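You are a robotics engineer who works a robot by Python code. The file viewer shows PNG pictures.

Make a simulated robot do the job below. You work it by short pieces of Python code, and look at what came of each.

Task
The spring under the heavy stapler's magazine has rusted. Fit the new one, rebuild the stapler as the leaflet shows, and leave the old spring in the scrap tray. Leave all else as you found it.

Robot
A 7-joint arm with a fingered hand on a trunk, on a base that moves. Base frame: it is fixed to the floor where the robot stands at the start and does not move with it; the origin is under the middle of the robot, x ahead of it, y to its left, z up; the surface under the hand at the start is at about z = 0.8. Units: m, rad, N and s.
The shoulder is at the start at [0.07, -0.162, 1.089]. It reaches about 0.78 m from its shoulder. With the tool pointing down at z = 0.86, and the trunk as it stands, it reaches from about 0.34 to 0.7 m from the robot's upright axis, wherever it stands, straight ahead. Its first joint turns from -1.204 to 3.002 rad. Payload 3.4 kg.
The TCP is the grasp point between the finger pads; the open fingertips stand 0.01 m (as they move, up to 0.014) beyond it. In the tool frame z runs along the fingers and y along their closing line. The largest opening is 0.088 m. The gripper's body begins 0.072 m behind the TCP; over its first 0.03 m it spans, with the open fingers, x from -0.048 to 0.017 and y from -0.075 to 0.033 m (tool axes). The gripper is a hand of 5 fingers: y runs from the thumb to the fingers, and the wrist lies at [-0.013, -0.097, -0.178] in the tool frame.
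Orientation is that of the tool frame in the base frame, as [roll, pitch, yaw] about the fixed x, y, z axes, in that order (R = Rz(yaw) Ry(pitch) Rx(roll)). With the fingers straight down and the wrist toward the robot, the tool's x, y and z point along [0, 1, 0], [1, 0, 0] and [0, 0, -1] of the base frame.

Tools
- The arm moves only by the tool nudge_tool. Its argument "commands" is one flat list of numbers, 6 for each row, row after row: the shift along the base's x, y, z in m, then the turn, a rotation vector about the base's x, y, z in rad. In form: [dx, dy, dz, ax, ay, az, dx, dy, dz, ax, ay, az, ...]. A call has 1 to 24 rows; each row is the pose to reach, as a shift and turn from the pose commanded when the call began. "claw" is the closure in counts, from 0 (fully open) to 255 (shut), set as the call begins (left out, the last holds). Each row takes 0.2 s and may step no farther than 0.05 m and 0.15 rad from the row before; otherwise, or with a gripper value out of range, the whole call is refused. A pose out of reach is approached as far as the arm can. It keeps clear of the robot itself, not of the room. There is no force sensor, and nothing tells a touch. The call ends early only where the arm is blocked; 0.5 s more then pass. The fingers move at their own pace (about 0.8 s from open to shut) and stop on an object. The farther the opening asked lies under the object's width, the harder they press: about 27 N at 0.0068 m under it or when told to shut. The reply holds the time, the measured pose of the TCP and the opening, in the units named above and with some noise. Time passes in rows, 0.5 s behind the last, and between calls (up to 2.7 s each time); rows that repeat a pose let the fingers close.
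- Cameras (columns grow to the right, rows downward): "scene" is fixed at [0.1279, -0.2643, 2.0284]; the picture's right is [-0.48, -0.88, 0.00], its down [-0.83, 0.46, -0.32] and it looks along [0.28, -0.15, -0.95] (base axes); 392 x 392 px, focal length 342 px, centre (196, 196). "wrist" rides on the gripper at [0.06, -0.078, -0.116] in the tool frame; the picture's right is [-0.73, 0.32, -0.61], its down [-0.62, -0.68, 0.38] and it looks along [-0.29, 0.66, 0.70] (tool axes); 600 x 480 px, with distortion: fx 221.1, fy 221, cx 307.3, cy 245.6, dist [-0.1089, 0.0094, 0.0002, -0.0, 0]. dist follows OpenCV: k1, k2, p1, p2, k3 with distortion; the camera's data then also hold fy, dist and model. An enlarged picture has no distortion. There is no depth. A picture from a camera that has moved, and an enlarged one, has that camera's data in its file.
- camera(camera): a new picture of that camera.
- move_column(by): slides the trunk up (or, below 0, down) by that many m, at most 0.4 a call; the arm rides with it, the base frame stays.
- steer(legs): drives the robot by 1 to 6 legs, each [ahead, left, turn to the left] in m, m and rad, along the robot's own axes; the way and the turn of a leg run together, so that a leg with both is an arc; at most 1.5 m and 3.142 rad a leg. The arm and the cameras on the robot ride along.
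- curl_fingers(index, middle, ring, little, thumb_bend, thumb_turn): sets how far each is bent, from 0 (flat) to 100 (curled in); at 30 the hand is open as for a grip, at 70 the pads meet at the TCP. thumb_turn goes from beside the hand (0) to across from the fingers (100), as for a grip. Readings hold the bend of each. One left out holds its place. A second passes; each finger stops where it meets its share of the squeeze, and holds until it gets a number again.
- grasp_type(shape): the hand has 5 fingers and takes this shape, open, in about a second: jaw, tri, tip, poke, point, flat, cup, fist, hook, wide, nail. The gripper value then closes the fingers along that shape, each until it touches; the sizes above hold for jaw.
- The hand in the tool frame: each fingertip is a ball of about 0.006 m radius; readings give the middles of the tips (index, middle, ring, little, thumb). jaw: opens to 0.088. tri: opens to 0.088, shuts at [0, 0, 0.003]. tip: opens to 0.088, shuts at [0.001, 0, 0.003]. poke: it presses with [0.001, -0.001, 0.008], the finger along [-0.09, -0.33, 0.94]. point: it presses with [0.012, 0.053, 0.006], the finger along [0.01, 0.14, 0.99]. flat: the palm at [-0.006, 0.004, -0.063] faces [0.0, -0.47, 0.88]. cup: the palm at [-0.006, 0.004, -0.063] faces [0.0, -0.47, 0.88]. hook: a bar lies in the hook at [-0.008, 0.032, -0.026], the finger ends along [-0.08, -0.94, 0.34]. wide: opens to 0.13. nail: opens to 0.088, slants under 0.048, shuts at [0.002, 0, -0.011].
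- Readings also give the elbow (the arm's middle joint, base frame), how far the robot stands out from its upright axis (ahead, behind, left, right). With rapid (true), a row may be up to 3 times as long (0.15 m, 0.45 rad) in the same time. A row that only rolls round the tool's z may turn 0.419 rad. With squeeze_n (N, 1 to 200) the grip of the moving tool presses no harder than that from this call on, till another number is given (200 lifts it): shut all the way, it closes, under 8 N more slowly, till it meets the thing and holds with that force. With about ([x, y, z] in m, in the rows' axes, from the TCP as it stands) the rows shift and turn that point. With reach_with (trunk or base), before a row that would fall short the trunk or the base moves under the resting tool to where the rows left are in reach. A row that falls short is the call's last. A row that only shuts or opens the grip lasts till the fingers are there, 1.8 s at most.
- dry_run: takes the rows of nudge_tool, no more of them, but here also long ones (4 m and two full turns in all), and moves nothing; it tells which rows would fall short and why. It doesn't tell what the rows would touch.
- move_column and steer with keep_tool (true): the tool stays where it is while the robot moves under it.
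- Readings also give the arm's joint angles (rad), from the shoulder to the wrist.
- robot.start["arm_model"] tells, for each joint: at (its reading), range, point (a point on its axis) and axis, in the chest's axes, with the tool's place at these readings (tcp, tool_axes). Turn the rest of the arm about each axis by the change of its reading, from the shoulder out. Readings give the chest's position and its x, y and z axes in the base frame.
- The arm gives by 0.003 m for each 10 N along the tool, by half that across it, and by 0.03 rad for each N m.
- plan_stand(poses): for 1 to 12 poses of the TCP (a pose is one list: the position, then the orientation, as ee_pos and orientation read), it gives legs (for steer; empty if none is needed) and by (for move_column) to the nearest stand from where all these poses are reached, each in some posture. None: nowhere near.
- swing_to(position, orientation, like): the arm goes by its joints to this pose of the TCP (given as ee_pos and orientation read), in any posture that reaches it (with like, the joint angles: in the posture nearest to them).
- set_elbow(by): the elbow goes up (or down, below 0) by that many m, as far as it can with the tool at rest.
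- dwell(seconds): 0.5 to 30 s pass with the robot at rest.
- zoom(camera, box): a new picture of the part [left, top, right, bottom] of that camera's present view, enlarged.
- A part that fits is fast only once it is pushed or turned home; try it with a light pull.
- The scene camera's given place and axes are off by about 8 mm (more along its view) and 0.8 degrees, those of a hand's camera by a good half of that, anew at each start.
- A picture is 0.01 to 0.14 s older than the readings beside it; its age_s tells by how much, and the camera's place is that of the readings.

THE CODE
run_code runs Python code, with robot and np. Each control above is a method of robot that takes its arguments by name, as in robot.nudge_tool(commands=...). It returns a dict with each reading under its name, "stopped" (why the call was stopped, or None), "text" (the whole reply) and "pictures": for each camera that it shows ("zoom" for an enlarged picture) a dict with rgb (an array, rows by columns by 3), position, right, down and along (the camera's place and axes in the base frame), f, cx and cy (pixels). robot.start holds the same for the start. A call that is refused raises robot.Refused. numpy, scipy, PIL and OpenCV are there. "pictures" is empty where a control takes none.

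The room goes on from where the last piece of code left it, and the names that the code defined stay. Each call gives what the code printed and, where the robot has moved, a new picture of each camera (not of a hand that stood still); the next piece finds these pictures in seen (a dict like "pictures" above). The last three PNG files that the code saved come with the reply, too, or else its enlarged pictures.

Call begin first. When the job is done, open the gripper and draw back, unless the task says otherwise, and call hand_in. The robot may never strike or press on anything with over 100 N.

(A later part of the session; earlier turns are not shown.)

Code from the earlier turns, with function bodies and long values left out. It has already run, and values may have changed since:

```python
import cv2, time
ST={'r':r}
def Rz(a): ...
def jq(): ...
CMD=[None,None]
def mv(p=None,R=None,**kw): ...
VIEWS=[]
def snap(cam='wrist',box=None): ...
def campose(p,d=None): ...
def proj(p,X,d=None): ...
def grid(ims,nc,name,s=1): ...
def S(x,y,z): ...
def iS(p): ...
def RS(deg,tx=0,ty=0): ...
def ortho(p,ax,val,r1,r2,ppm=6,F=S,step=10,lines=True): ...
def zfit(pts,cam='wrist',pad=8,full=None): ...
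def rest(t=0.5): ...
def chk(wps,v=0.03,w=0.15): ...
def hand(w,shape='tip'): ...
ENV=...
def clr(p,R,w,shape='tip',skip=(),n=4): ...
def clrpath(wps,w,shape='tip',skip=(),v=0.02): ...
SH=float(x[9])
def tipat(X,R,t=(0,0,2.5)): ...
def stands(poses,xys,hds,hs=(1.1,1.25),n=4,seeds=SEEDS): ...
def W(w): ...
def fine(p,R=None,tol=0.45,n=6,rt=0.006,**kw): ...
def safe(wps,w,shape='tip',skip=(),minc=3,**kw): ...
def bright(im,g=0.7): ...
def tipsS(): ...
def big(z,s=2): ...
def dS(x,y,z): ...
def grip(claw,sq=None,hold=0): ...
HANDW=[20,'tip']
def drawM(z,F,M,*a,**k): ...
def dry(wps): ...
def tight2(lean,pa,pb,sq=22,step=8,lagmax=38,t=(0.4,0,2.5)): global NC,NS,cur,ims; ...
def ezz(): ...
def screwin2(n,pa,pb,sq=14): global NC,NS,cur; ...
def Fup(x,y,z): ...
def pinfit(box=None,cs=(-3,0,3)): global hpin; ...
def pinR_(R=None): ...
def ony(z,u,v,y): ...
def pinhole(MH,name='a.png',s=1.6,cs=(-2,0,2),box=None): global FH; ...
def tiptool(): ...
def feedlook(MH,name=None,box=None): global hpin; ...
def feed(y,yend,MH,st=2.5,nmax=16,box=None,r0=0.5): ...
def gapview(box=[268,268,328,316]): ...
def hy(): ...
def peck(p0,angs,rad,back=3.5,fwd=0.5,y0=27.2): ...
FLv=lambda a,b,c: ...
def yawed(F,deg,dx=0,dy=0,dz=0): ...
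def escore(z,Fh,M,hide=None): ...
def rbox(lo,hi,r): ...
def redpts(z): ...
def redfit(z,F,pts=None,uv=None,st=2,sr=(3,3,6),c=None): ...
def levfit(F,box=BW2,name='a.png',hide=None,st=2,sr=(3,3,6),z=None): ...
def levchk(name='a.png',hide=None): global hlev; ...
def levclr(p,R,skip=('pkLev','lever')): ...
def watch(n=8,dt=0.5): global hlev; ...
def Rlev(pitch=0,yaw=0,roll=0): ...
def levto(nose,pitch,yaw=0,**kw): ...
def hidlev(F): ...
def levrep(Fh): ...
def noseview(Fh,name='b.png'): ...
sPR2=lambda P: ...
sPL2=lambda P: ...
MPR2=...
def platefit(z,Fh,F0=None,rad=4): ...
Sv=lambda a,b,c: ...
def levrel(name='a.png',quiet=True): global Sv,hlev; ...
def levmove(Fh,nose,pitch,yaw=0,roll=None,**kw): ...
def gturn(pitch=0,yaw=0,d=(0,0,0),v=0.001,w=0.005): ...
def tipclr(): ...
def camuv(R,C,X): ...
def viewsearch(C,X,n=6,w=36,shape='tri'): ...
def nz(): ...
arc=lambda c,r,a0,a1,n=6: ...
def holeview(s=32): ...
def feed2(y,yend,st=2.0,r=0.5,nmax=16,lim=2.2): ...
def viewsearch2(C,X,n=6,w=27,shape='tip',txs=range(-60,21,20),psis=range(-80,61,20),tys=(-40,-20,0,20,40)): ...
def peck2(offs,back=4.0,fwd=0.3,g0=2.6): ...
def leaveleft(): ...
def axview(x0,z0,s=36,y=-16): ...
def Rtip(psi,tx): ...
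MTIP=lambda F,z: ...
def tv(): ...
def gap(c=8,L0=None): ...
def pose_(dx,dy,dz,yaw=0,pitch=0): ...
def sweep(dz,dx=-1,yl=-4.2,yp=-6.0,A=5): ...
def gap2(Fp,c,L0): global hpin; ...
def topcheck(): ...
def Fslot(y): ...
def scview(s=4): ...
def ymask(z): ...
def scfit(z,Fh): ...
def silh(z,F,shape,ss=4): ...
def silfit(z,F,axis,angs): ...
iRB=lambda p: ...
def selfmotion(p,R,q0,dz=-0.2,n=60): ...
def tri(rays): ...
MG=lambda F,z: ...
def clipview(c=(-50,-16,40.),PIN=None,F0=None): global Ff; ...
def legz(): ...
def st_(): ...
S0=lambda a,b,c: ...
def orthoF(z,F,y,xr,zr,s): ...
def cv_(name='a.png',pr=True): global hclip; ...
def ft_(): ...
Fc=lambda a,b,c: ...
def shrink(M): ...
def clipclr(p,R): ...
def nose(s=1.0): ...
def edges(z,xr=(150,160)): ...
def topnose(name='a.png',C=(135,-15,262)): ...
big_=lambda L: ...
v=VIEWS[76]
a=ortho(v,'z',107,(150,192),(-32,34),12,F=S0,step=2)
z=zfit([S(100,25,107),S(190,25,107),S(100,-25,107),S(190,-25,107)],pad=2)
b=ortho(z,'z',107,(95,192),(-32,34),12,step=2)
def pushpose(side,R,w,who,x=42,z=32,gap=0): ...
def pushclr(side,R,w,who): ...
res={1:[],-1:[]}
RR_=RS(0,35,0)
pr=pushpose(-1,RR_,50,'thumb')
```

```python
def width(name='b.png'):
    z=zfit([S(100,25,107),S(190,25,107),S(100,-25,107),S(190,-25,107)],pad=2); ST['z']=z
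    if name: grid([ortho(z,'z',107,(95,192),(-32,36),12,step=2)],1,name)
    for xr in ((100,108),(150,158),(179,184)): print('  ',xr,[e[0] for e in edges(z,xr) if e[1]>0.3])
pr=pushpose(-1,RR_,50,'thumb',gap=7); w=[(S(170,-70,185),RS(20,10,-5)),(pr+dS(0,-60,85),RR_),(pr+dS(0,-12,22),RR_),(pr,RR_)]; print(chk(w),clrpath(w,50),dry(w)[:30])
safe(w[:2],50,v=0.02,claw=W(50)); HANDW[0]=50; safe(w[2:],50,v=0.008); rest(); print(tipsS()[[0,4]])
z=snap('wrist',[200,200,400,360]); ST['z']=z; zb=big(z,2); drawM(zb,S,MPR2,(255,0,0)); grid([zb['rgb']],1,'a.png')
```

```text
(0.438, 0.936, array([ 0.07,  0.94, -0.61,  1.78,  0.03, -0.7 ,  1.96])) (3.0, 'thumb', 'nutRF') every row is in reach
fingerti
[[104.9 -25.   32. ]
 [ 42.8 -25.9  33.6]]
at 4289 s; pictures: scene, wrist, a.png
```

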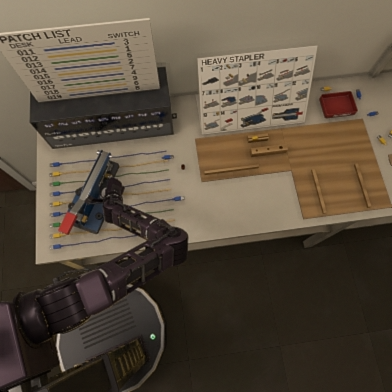

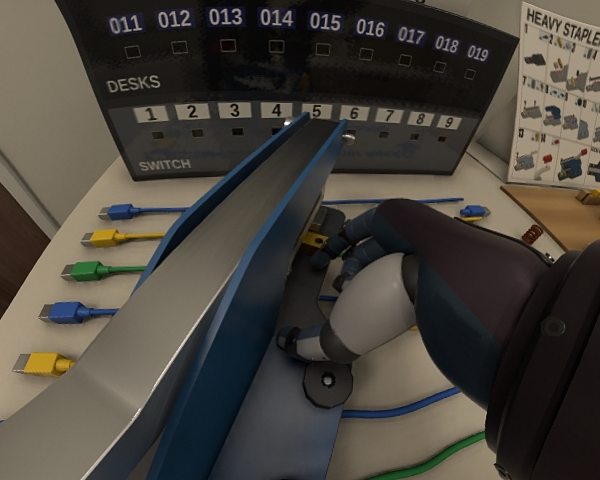

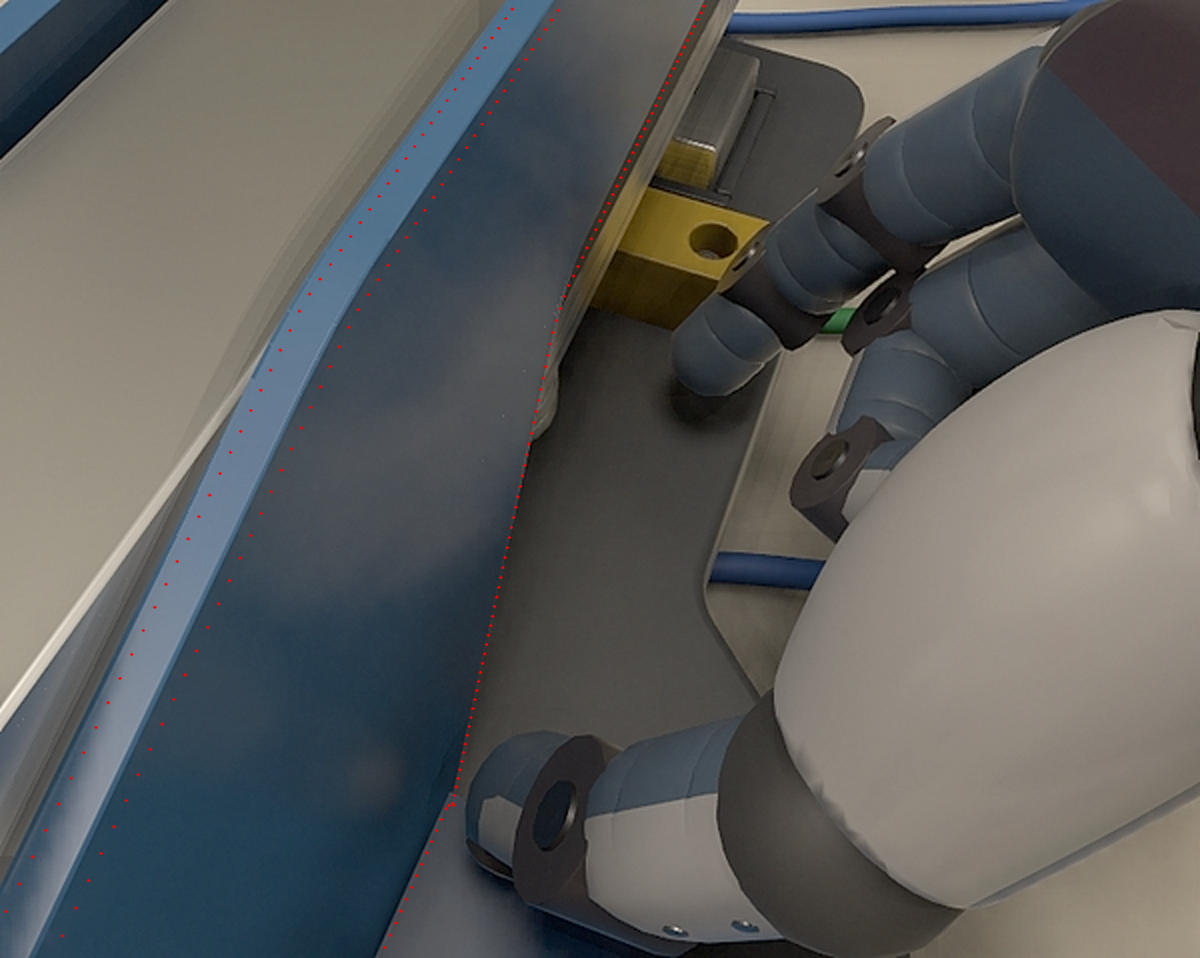

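```python
def nw():
    z=zfit([S(135,22,107),S(185,22,107),S(135,-22,107),S(185,-22,107)],pad=1); ST['z']=z
    e=[a[0] for a in edges(z,(150,160)) if a[1]>0.25]; return e
print(nw()); ims=[bright(ST['z']['rgb'])]
for dy in (3,1.5,1.5,1.5):
    mv(CMD[0]+dS(0,dy,0),v=0.001); st_(); ft_(); print('    ',nw())
ims.append(bright(ST['z']['rgb']))
mv(CMD[0]+dS(0,-6,0),v=0.002); print(nw()); ims.append(bright(ST['z']['rgb'])); grid(ims,3,'a.png')
```

```text
[-21.2, -20.0, -19.4, -15.8, -12.8, 7.7, 8.2, 15.8, 18.8, 21.4, 21.9, 23.0, 23.8]
hand [ 74.5 -24.3  33.1] lag [ 1.5  1.5 -0.1] 0.0484 62.1
    tips [0.0002, 0.0311, 0.0034] [0.0004, -0.031, 0.0017]
     [-19.4, -18.2, -17.7, -14.5, -11.5, 8.8, 9.3, 16.6, 19.5, 24.1, 25.3]
hand [ 73.4 -24.5  33.6] lag [ 0.4 -0.1  0.4] 0.0484 62.1
    tips [0.0002, 0.0311, 0.0034] [0.0004, -0.031, 0.0017]
     [-21.0, -19.8, -19.3, -16.3, -13.3, 7.0, 7.5, 14.7, 17.6, 22.2, 23.7]
hand [ 73.3 -22.1  32.9] lag [ 0.3  0.8 -0.3] 0.0484 62.1
    tips [0.0002, 0.0311, 0.0034] [-0.0006, -0.031, 0.0017]
     [-20.1, -18.9, -18.3, -15.3, -12.3, 8.3, 8.8, 15.9, 18.9, 22.6, 23.8, 24.9]
hand [ 73.6 -21.7  33.1] lag [ 0.6 -0.3 -0.1] 0.0522 63.2
    tips [0.0002, 0.0311, 0.0034] [-0.0015, -0.0321, 0.0029]
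     [-20.0, -18.8, -18.3, -15.4, -12.4, 8.3, 8.8, 15.9, 18.9, 23.9, 25.0]
[-21.3, -20.1, -19.5, -16.1, -13.1, 6.9, 7.4, 14.7, 17.7, 22.0, 22.8, 23.6]
at 4293 s; pictures: scene, wrist, a.png
```

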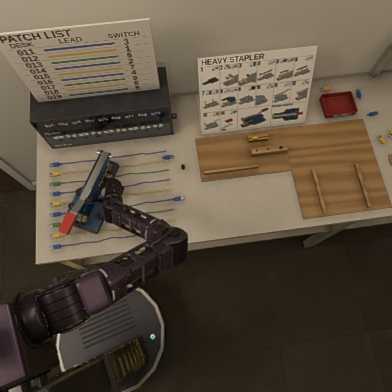

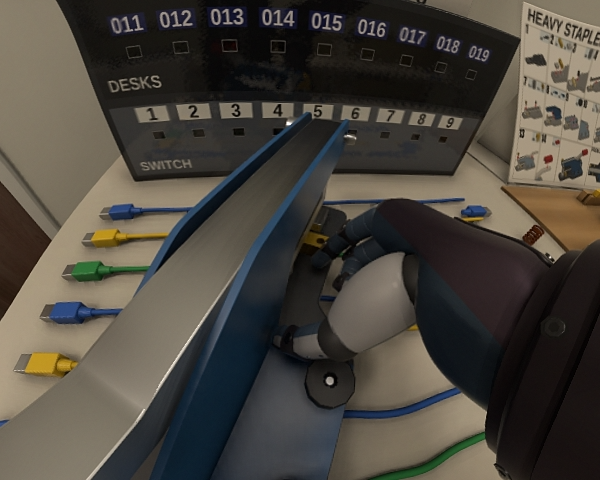

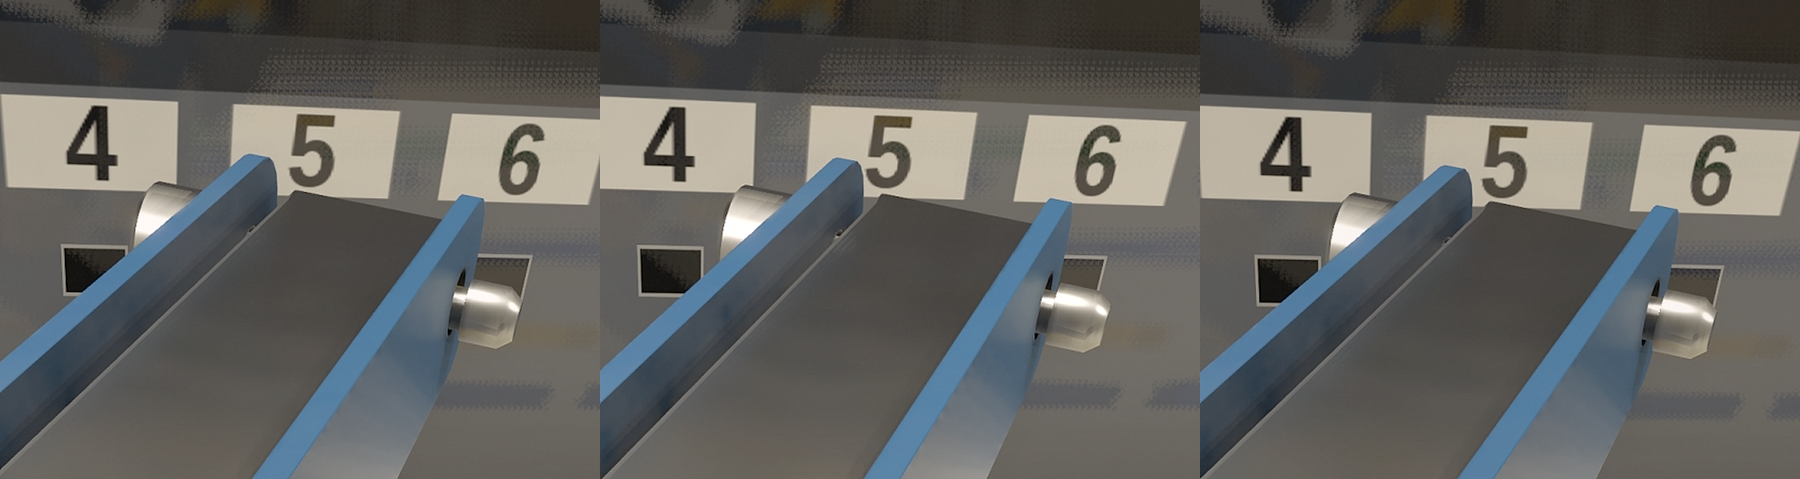

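```python
print(len(VIEWS))
cand=[]
for v in VIEWS[1500:]:
    if v.get('cam')!='wrist' or v.get('rgb') is None: continue
    X=S(165,0,107); C=campose(v)[0]; d=iS(C)-[165,0,107]
    if (campose(v)[1][:,2]@(X-C))<=0 or d[2]<90 or abs(d[1])>45: continue
    uv=proj(v,np.array([S(165,20,107),S(165,-20,107)]))
    if (uv>10).all() and (uv[:,0]<590).all() and (uv[:,1]<470).all():
        ppm=np.linalg.norm(uv[0]-uv[1])/40
        if ppm>3: cand.append((v['id'],round(float(ppm),1),d.round().tolist()))
print(len(cand))
for c in cand[-70:]:
    v=VIEWS[c[0]]; e=[a[0] for a in edges(v,(152,162)) if a[1]>0.3]; print(c,e[:12])
```

```text
2219
11
(1661, 6.1, [-143.0, -1.0, 222.0]) [-15.2, -12.1, -7.9, 12.2, 12.6, 14.0, 17.0]
(1662, 3.1, [-143.0, -1.0, 222.0]) [-15.2, -12.1, -11.5, -7.8, 12.1, 12.7, 13.2, 17.1]
(1746, 6.4, [-104.0, -6.0, 221.0]) [-15.9, -12.9, -12.1, -11.7, -11.1, -10.0, 10.9, 11.3, 11.7, 13.6, 16.9]
(1772, 6.5, [-104.0, -3.0, 221.0]) [-14.0, -11.0, -10.1, 13.5, 15.5, 16.2, 19.3]
(1918, 6.2, [-119.0, -8.0, 224.0]) [-14.7, -11.7, -11.3, -11.0, -9.9, 11.7, 12.1, 13.4, 15.6, 15.9, 18.7]
(1984, 5.9, [-119.0, -22.0, 227.0]) [-17.2, -16.7, -13.7, -13.4, -12.0, 10.1, 13.5, 16.6]
(2155, 8.3, [-63.0, -3.0, 145.0]) [-16.6, -13.5, -12.9, -12.0, -11.3, 10.5, 12.1, 14.8, 17.8]
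(2159, 5.9, [-117.0, -23.0, 229.0]) [-17.5, -16.8, -13.8, -13.4, -12.7, -12.0, 10.8, 17.5]
(2188, 6.6, [-43.0, -17.0, 169.0]) [-16.3, -13.1, -12.4, -11.8, 9.9, 10.7, 13.6, 15.2, 18.2]
(2198, 5.9, [-53.0, -15.0, 155.0]) [-16.3, -13.3, -12.1, 9.6, 10.5, 15.0, 17.9]
(2200, 3.3, [-53.0, -15.0, 155.0]) [-16.3, -13.3, -12.1, 9.7, 10.6, 15.0, 18.0]
at 4293 s; pictures: none, as the robot has not moved
```

```python
def foot(side=-1):
    z=zfit([S(a,side*b,18) for a in (25,55) for b in (40,72)],pad=2); ST['z']=z; return z
z=foot(); ims=[ortho(z,'z',18,(-5,55),(-75,-35),12,step=5,lines=False)]; im2=[bright(z['rgb'])]
for dy in (6,1.5,1.5):
    mv(CMD[0]+dS(0,dy,0),v=0.001); st_(); ft_(); print('    ',nw()[:12]); im2.append(bright(ST['z']['rgb']))
z=foot(); ims.append(ortho(z,'z',18,(-5,55),(-75,-35),12,step=5,lines=False))
mv(CMD[0]+dS(0,-9,0),v=0.002); print(nw()); im2.append(bright(ST['z']['rgb'])); z=foot(); im2.append(bright(z['rgb']))
grid(im2,3,'a.png')
```

```text
hand [ 74.  -21.5  33.4] lag [ 1.  -0.1  0.2] 0.0519 62.9
    tips [0.0002, 0.0311, 0.0034] [-0.0016, -0.0318, 0.0038]
     [-23.5, -23.0, -19.1, -17.9, -17.4, -14.6, -11.7, 8.7, 9.2, 16.1, 19.1, 23.9]
hand [ 74.1 -21.5  33.3] lag [ 1.1 -1.6  0. ] 0.0507 62.9
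    tips [0.0002, 0.0311, 0.0034] [-0.0016, -0.0318, 0.0038]
     [-20.3, -19.1, -18.5, -15.8, -12.8, 7.7, 8.2, 15.1, 18.1, 23.1, 24.4]
hand [ 73.8 -21.4  32.8] lag [ 0.8 -3.  -0.4] 0.0488 63.9
    tips [0.0002, 0.0311, 0.0034] [-0.0021, -0.0328, 0.003]
     [-20.2, -19.1, -18.5, -15.8, -12.8, 7.7, 8.2, 15.2, 18.2, 23.1, 24.4]
[-20.9, -20.4, -17.0, -14.0, 5.9, 6.4, 8.6, 13.7, 16.6, 21.0, 22.6]
at 4298 s; pictures: scene, wrist, a.png
```

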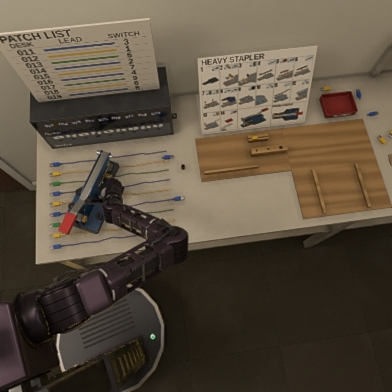

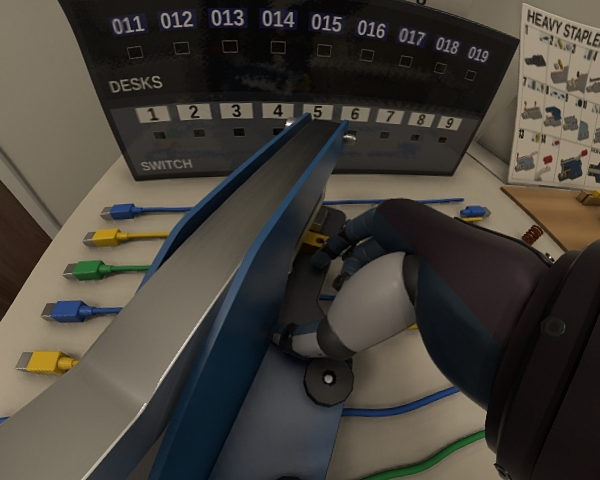

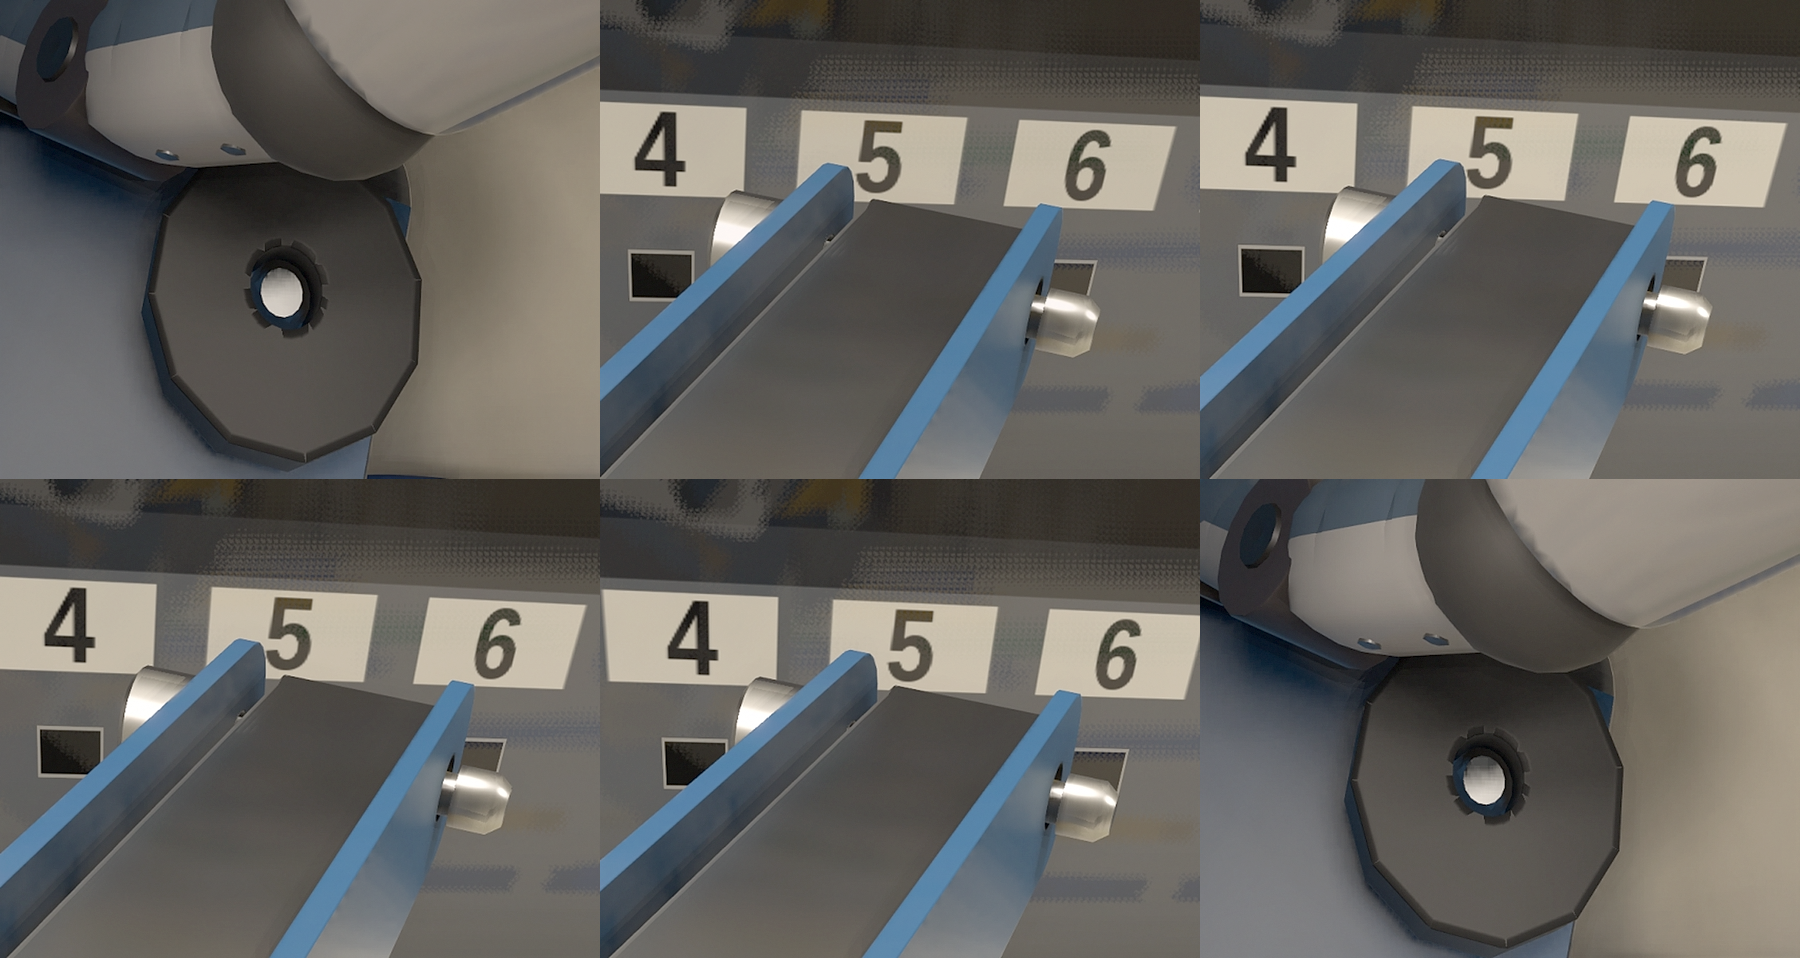

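```python
Rq=RS(90,0,-20); pq=tipat(S(158,1.0,87.0),Rq)
w=[(pr+dS(0,-12,22),RR_),(pr+dS(0,-60,85),RR_),(S(130,-60,185),RS(40,10,-10)),(pq+dS(-10,0,65),Rq),(pq+dS(-4,0,35),Rq)]; print(chk(w+[(pq,Rq)]),clrpath(w,50),clr(pq,Rq,48),clr(pq,Rq,26),dry(w)[:30])
safe(w[:2],50,v=0.01,minc=2); safe(w[2:],50,v=0.02); safe([(pq,Rq)],48,v=0.005,minc=1); fine(pq,Rq,tol=0.7,n=2); print(tipsS()[[0,1,4]])
z=zfit([S(125,25,107),S(192,35,96),S(125,-25,107),S(192,-30,96)],pad=2); NBX=z['box']; ST['z']=z
def e4(z): return [a[0] for a in edges(z,(128,138)) if a[1]>0.25]
print(e4(z)); ims=[bright(z['rgb'])]
grip(255,sq=6); z=snap('wrist',NBX); print(e4(z)); st_(); ims.append(bright(z['rgb'])); grid(ims,2,'a.png',1.4)
```

```text
(0.443, 0.958, array([ 0.77,  1.  , -1.05,  1.42,  1.25, -0.61, -0.62])) (7.7, 'thumb', 'nutRF') [(4.2, 'index', 'pinFs'), (4.9, 'middle', 'plateL'), (7.3, 'middle', 'lever'), (8.0, 'thumb', 'plateR')] [(-3.0, 'thumb', 'plateR'), (-1.0, 'index', 'plateL'), (1.0, 'thumb', 'lever'), (1.3, 'thumb', 'mag')] every row is in reach
fingerti
[[156.7  32.8  85.6]
 [148.3  -1.1 128.2]
 [156.5 -30.2  86.2]]
[-13.7, -10.8, 8.4, 9.0, 11.8, 17.1, 20.1]
grip 0.0239 [56.0, 100.0, 100.0, 100.0, 60.0, 100.0] [[-0.0013, 0.0202, 0.0036], [-0.0072, -0.001, -0.0493], [-0.0005, -0.0218, 0.0039]]
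[-13.9, -11.3, -11.0, 8.1, 8.6, 11.5, 16.7, 19.8]
hand [156.2   0.9  89.2] lag [ 0.1 -0.3 -0.2] 0.0239 42.0
at 4314 s; pictures: scene, wrist, a.png
```

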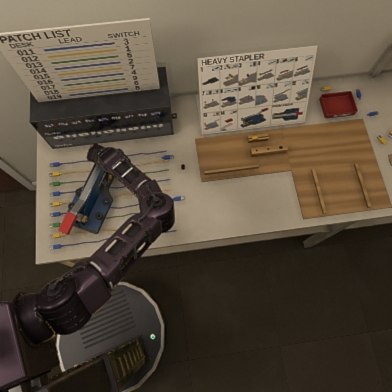

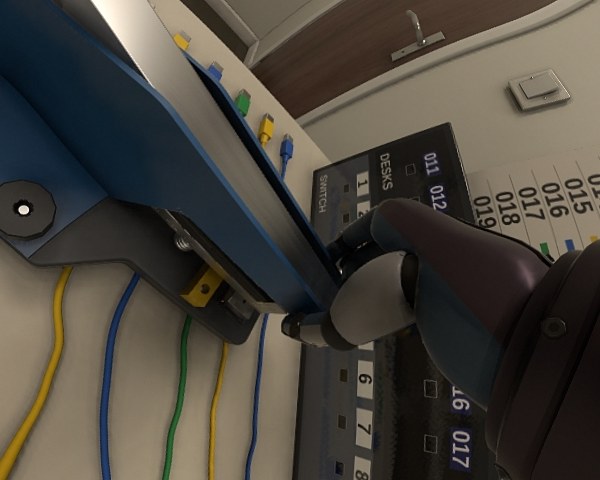

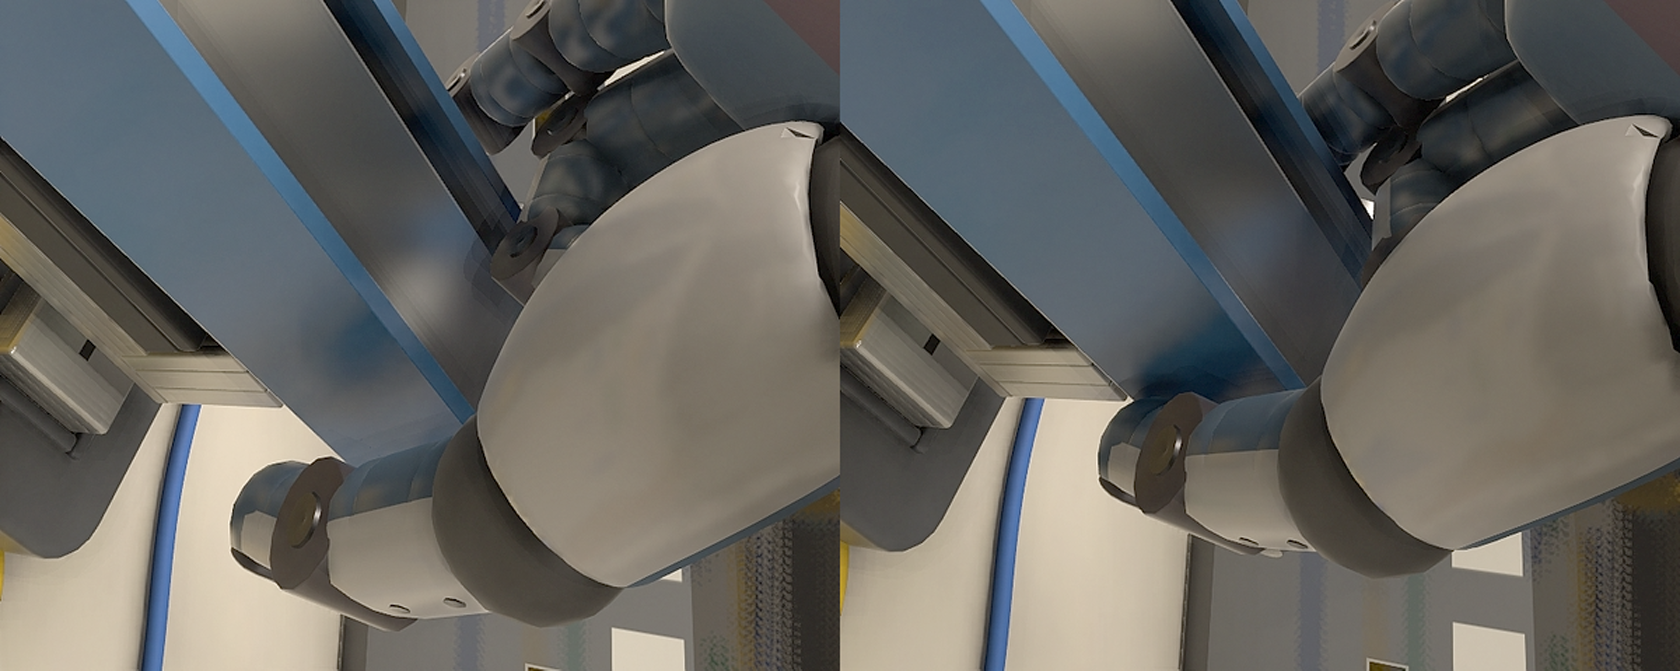

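```python
ims=[]
for f in (12,19,27):
    grip(255,sq=f); rest(1.0); z=snap('wrist',NBX); e=e4(z); print(f,e,round(e[-1]-e[0],1)); st_(); ims.append(bright(z['rgb']))
rest(3); z=snap('wrist',NBX); e=e4(z); print(e,round(e[-1]-e[0],1)); ims.append(bright(z['rgb'])); grid(ims,2,'a.png',1.3)
```

```text
grip 0.0248 [57.0, 100.0, 100.0, 100.0, 59.0, 100.0] [[0.0006, 0.0201, 0.0028], [-0.0072, -0.001, -0.0493], [-0.0004, -0.0221, 0.0026]]
12 [-13.8, -11.2, -10.9, 8.1, 8.6, 11.5, 16.7, 19.7] 33.5
hand [156.2   0.6  89. ] lag [ 0.1 -0.6 -0.4] 0.0242 42.1
grip 0.0256 [57.0, 100.0, 100.0, 100.0, 59.0, 100.0] [[0.0038, 0.0198, 0.0046], [-0.0072, -0.001, -0.0493], [0.001, -0.0208, 0.0035]]
19 [-13.6, -11.0, -10.7, 8.1, 8.7, 11.6, 16.7, 19.7] 33.3
hand [155.8   0.4  89.1] lag [-0.3 -0.9 -0.4] 0.0237 41.0
grip 0.0223 [57.0, 100.0, 100.0, 100.0, 60.0, 100.0] [[0.0, 0.0196, 0.0023], [-0.0072, -0.001, -0.0493], [-0.0011, -0.0209, 0.0026]]
27 [-14.5, -14.2, -11.6, -11.3, 7.2, 7.8, 10.6, 15.7, 18.7] 33.2
hand [156.3  -0.   88.7] lag [ 0.2 -1.2 -0.8] 0.0221 40.5
[-14.5, -14.2, -11.6, -11.3, 7.2, 7.8, 10.6, 15.7, 18.7] 33.2
at 4326 s; pictures: scene, wrist, a.png
```

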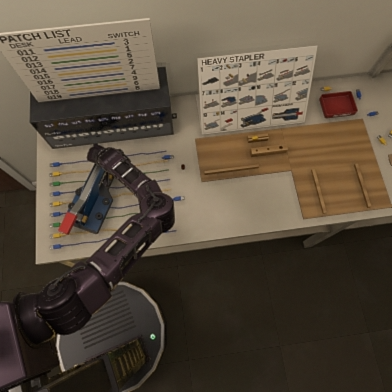

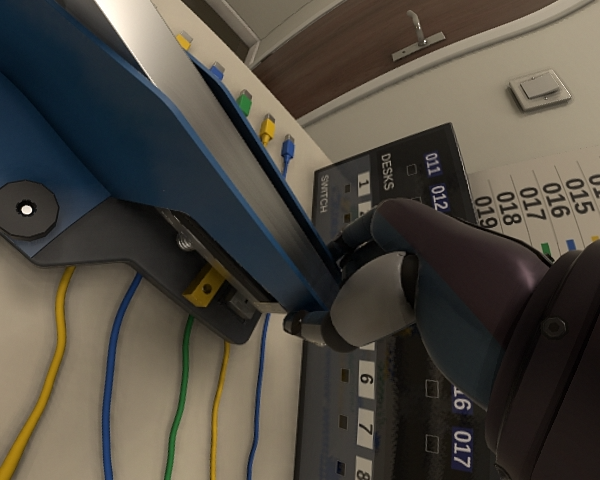

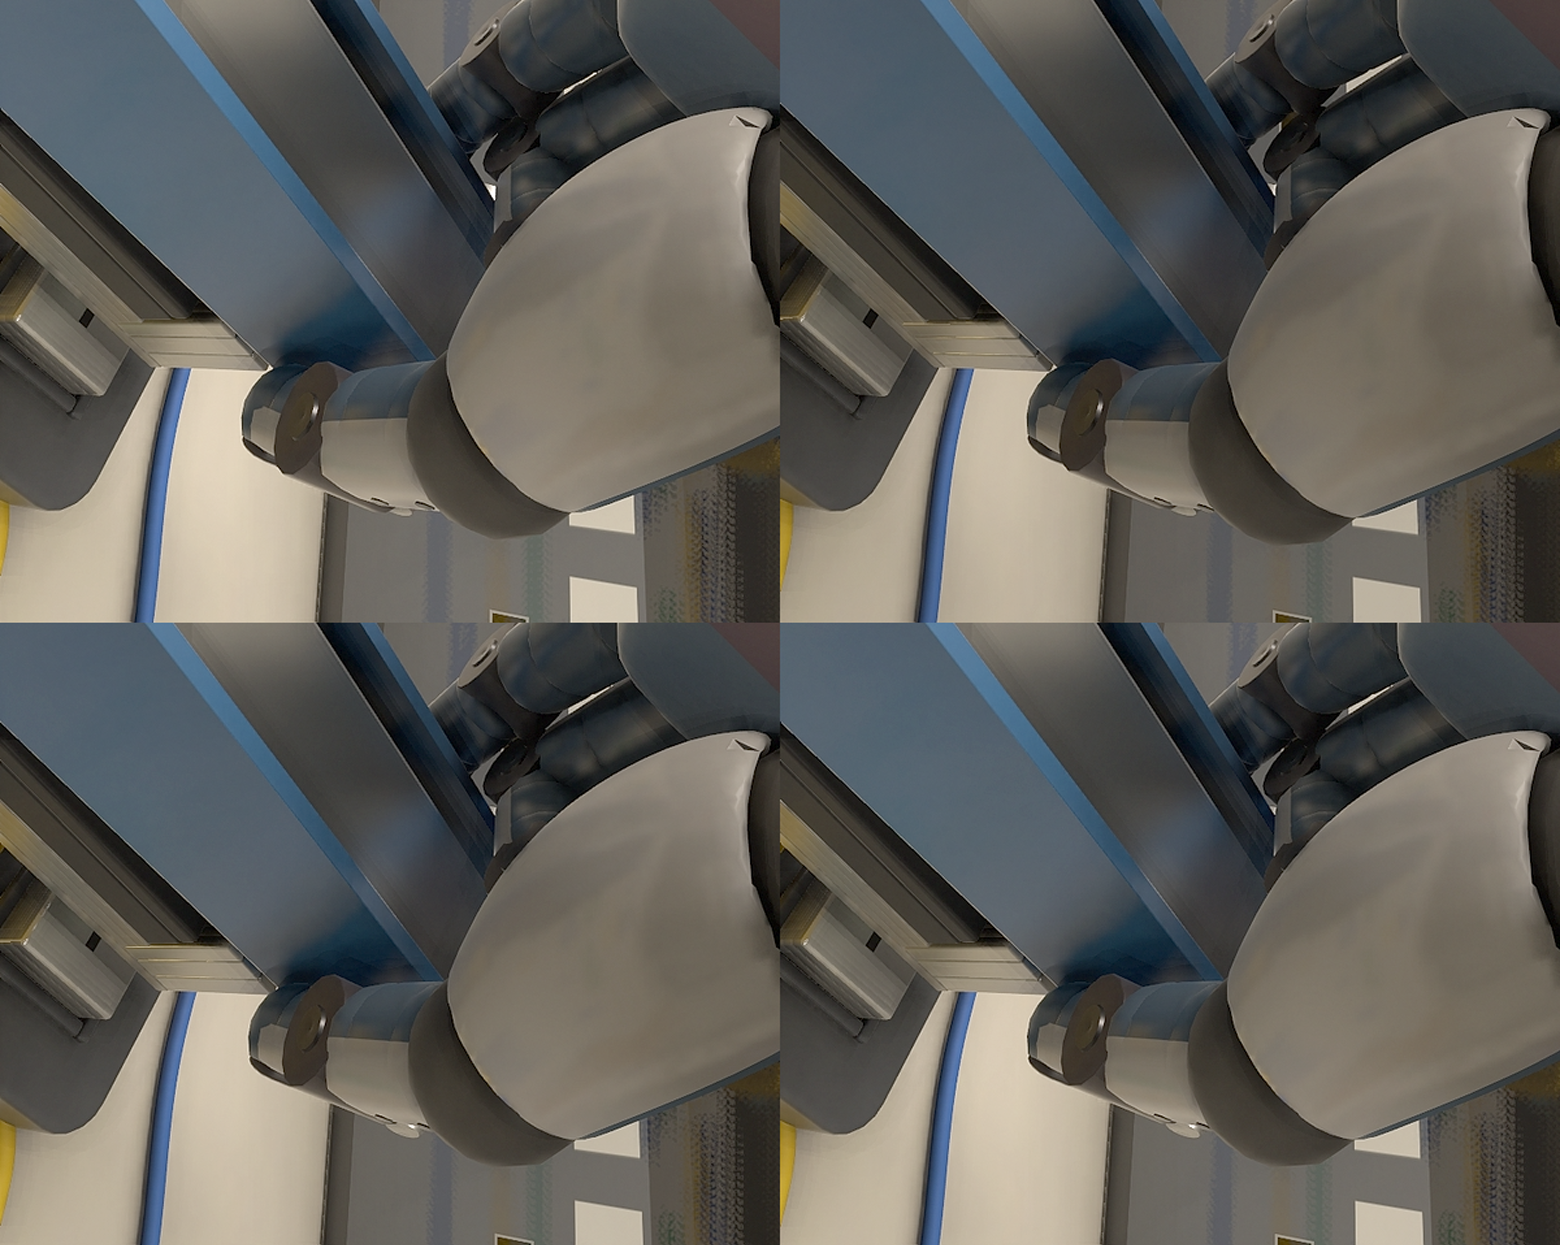

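```python
mv(claw=W(48),hold=2); safe([(CMD[0]+dS(-4,0,35),None)],48,v=0.006,minc=0.5)
import linecache,re
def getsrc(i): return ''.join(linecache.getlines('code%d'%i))
hits=[]
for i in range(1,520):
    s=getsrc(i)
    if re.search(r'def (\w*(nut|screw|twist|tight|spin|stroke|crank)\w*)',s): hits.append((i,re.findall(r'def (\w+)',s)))
print(hits)
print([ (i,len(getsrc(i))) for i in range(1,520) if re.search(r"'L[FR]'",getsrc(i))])
```

```text
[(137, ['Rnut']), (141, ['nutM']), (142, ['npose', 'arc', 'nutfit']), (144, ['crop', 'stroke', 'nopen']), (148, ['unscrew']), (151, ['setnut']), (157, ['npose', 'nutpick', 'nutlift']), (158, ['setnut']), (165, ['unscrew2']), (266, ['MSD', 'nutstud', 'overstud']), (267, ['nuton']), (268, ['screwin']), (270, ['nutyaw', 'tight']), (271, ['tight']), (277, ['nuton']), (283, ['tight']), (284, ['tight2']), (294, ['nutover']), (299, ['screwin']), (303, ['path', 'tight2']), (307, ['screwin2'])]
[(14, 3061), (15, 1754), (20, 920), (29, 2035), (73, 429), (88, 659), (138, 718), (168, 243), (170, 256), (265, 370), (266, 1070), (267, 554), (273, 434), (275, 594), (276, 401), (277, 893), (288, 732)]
at 4331 s; pictures: scene, wrist
```

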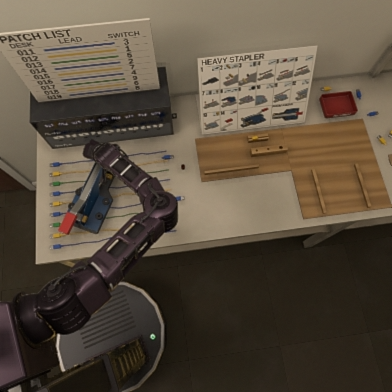

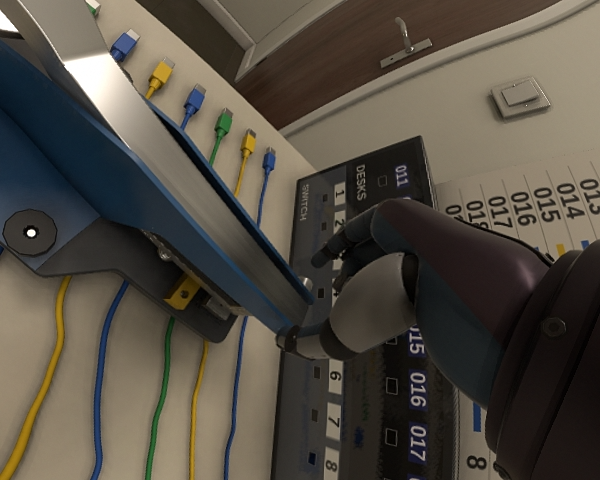

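```python
cand=[]
for v in VIEWS[1000:]:
    if v.get('cam')!='wrist' or v.get('rgb') is None: continue
    C=campose(v)[0]; d=iS(C)
    if d[2]<200: continue
    X=np.array([S(-80,65,18),S(-80,-65,18),S(190,20,107),S(190,-20,107)]); 
    if ((X-C)@campose(v)[1][:,2]<=0).any(): continue
    uv=proj(v,X)
    if (uv>0).all() and (uv[:,0]<600).all() and (uv[:,1]<480).all() and v.get('box') is not None: cand.append((v['id'],d.round().tolist()))
print(cand)
ims=[]
for i in (1661,1746,1772,1918,1984,2159):
    im=ortho(VIEWS[i],'z',107,(150,192),(-30,34),10,step=5); cv2.putText(im,str(i),(150,630),0,1,(255,0,0),2); ims.append(im)
grid(ims,6,'a.png',0.75)
```

```text
[(1312, [-61.0, -45.0, 317.0]), (1362, [-70.0, -39.0, 317.0]), (1535, [-70.0, -18.0, 318.0]), (1653, [-61.0, -47.0, 313.0]), (1657, [22.0, -1.0, 329.0]), (1721, [36.0, -293.0, 208.0]), (1722, [-48.0, -168.0, 256.0]), (1723, [-44.0, -70.0, 260.0]), (1725, [-44.0, -70.0, 260.0]), (1726, [-44.0, -70.0, 260.0]), (1727, [-34.0, -71.0, 257.0]), (1729, [-31.0, -71.0, 259.0]), (1730, [-34.0, -71.0, 256.0]), (1731, [-35.0, -68.0, 256.0]), (1732, [-35.0, -70.0, 258.0]), (1734, [-35.0, -69.0, 252.0]), (1736, [-35.0, -69.0, 244.0]), (1737, [-35.0, -67.0, 237.0]), (1739, [-36.0, -68.0, 233.0]), (1740, [-36.0, -68.0, 233.0]), (1748, [-87.0, -76.0, 238.0]), (1749, [-87.0, -76.0, 238.0]), (1750, [-88.0, -76.0, 213.0]), (1751, [-88.0, -76.0, 213.0]), (1752, [-89.0, -74.0, 215.0]), (1753, [-89.0, -74.0, 215.0]), (1754, [-85.0, -74.0, 223.0]), (1755, [-80.0, -74.0, 231.0]), (1757, [-71.0, -72.0, 230.0]), (1758, [-63.0, -73.0, 231.0]), (1759, [-63.0, -73.0, 231.0]), (1761, [-62.0, -71.0, 228.0]), (1762, [-65.0, -71.0, 225.0]), (1763, [-69.0, -72.0, 219.0]), (1764, [-69.0, -71.0, 215.0]), (1766, [-69.0, -72.0, 215.0]), (1767, [-69.0,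 -72.0, 216.0]), (1777, [-72.0, -72.0, 213.0]), (1778, [-72.0, -72.0, 213.0]), (1779, [-70.0, -74.0, 215.0]), (1781, [-70.0, -73.0, 215.0]), (1782, [-72.0, -74.0, 217.0]), (1783, [-72.0, -74.0, 217.0]), (1785, [-74.0, -74.0, 215.0]), (1787, [-74.0, -73.0, 214.0])]
at 4331 s; pictures: a.png
```

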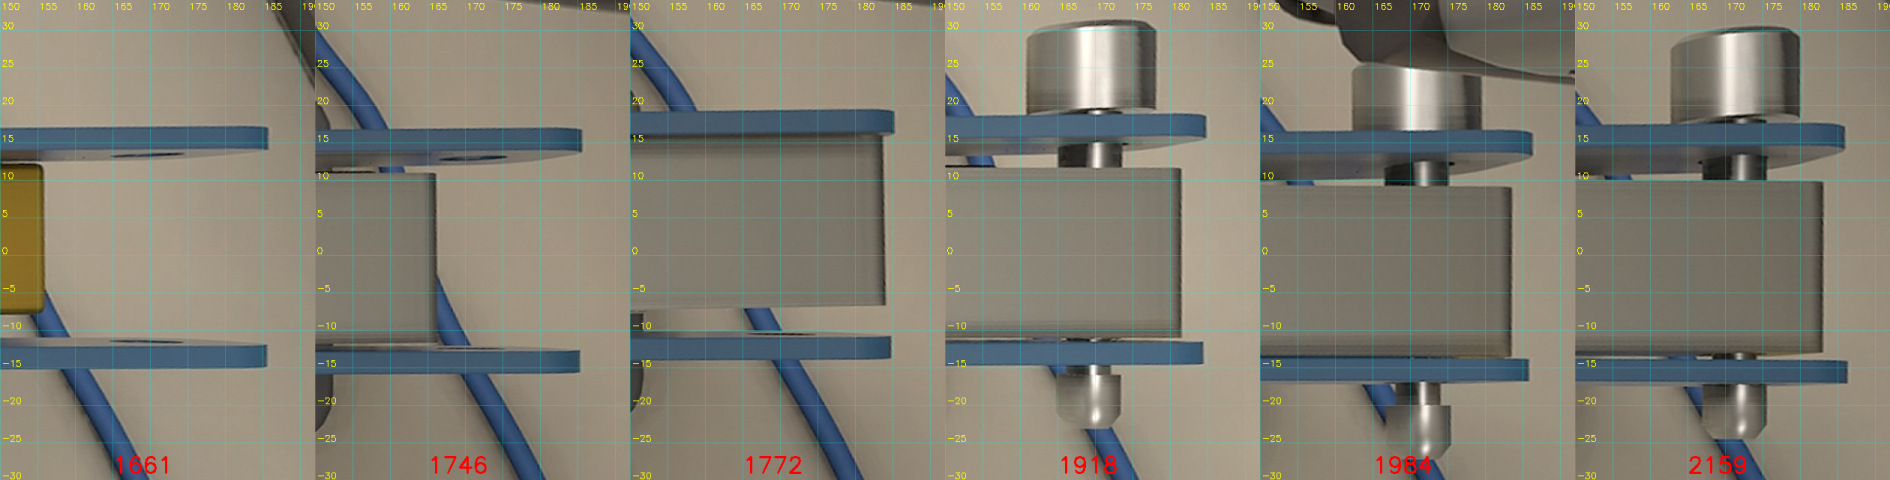

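```python
def wfine(z,xr=(128,138)):
    ys=np.arange(-24,26,0.05); xs=np.arange(*xr,0.25); X=np.array([[S(a,b,107) for b in ys] for a in xs]).reshape(-1,3); uv=proj(z,X).astype(np.float32)
    im=z['rgb'].astype(np.float32); g=np.stack([cv2.remap(im[...,c],uv[:,:1].reshape(len(xs),-1),uv[:,1:].reshape(len(xs),-1),cv2.INTER_LINEAR).mean(0) for c in range(3)],1)
    d=np.linalg.norm(cv2.GaussianBlur(np.gradient(np.sqrt(g),axis=0),(1,9),2),axis=1)
    pk=[i for i in range(4,len(d)-4) if d[i]==d[i-4:i+5].max() and d[i]>0.12]
    return [round(float(ys[i]+0.05*0.5*(d[i-1]-d[i+1])/(d[i-1]-2*d[i]+d[i+1])),2) for i in pk]
safe([(pq+dS(0,0,2),Rq)],48,v=0.005,minc=1); rest(); z=snap('wrist',NBX); print('open',wfine(z))
grip(255,sq=27); z0=snap('wrist',NBX); print(wfine(z0))
for i in range(3):
    rest(20); z=snap('wrist',NBX); zz=dict(z0); zz['rgb']=z['rgb']; e=wfine(zz); print(e,round(e[-1]-e[0],2),ST['r']['grip_width'])
grid([bright(z0['rgb']),bright(z['rgb'])],2,'a.png',1.3)
```

```text
open [-14.13, -13.84, -10.95, 8.4, 8.94, 11.83, 17.0, 20.02]
grip 0.0234 [57.0, 100.0, 100.0, 100.0, 60.0, 100.0] [[0.0005, 0.0194, 0.0032], [-0.0073, -0.0022, -0.049], [-0.0018, -0.0204, 0.0028]]
[-14.26, -13.95, -11.08, 7.34, 7.9, 10.74, 13.15, 15.62, 18.59]
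[-14.04, -13.74, -11.14, -10.85, 7.5, 8.05, 10.9, 15.66, 18.63] 32.67 0.0234
[-13.9, -13.6, -10.98, -10.71, 7.64, 8.2, 11.08, 15.64, 18.6] 32.5 0.0234
[-13.77, -13.46, -10.58, 7.75, 8.31, 11.19, 15.62, 18.58] 32.35 0.0234
at 4401 s; pictures: scene, wrist, a.png
```

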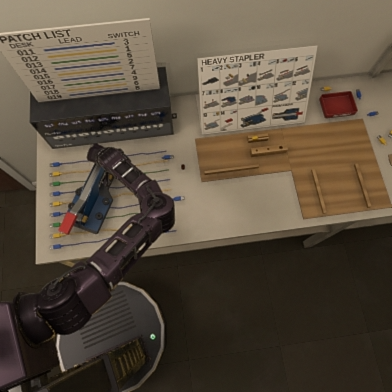

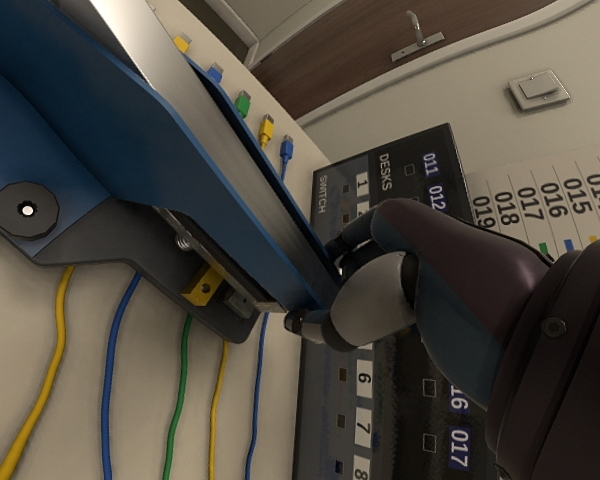

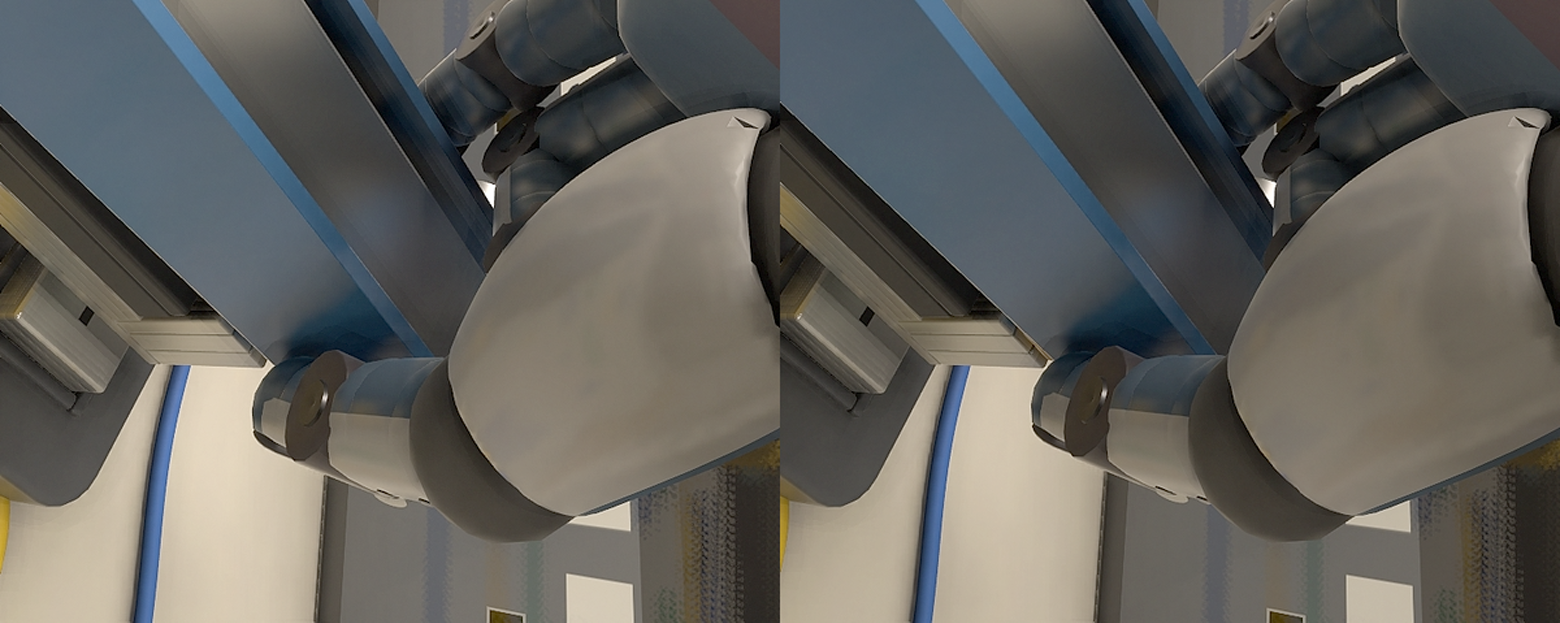

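```python
for i in range(8):
    rest(30); z=snap('wrist',NBX); zz=dict(z0); zz['rgb']=z['rgb']; e=wfine(zz); print(e,round(e[-1]-e[0],2),ST['r']['grip_width'])
    if e[-1]-e[0]<30.7: break
st_(); ft_(); grid([bright(z0['rgb']),bright(z['rgb'])],2,'a.png',1.3)
```

```text
[-13.6, -13.29, -10.4, 7.93, 8.49, 11.35, 15.58, 18.54] 32.14 0.0234
[-13.43, -13.12, -10.22, 8.08, 8.66, 11.56, 15.54, 18.5] 31.93 0.0234
[-13.27, -12.96, -10.07, 8.24, 8.8, 11.67, 15.53, 18.49] 31.76 0.0234
[-13.05, -12.74, -9.86, 8.43, 8.99, 11.86, 15.49, 18.44] 31.49 0.0234
[-12.69, -12.38, -9.51, 8.73, 9.28, 15.4, 18.36] 31.05 0.0234
[-12.6, -12.28, -9.42, 8.8, 9.35, 15.32, 18.27] 30.87 0.0234
[-12.51, -12.19, -9.53, 8.44, 8.87, 9.41, 15.26, 18.2] 30.71 0.0233
[-12.44, -12.13, -9.44, 8.48, 8.92, 9.46, 15.19, 18.14] 30.58 0.0233
hand [156.7   0.3  90.7] lag [-0.4 -0.7 -0.6] 0.0233 37.6
    tips [0.0005, 0.0194, 0.0032] [-0.0002, -0.0182, 0.0016]
at 4649 s; pictures: scene, wrist, a.png
```

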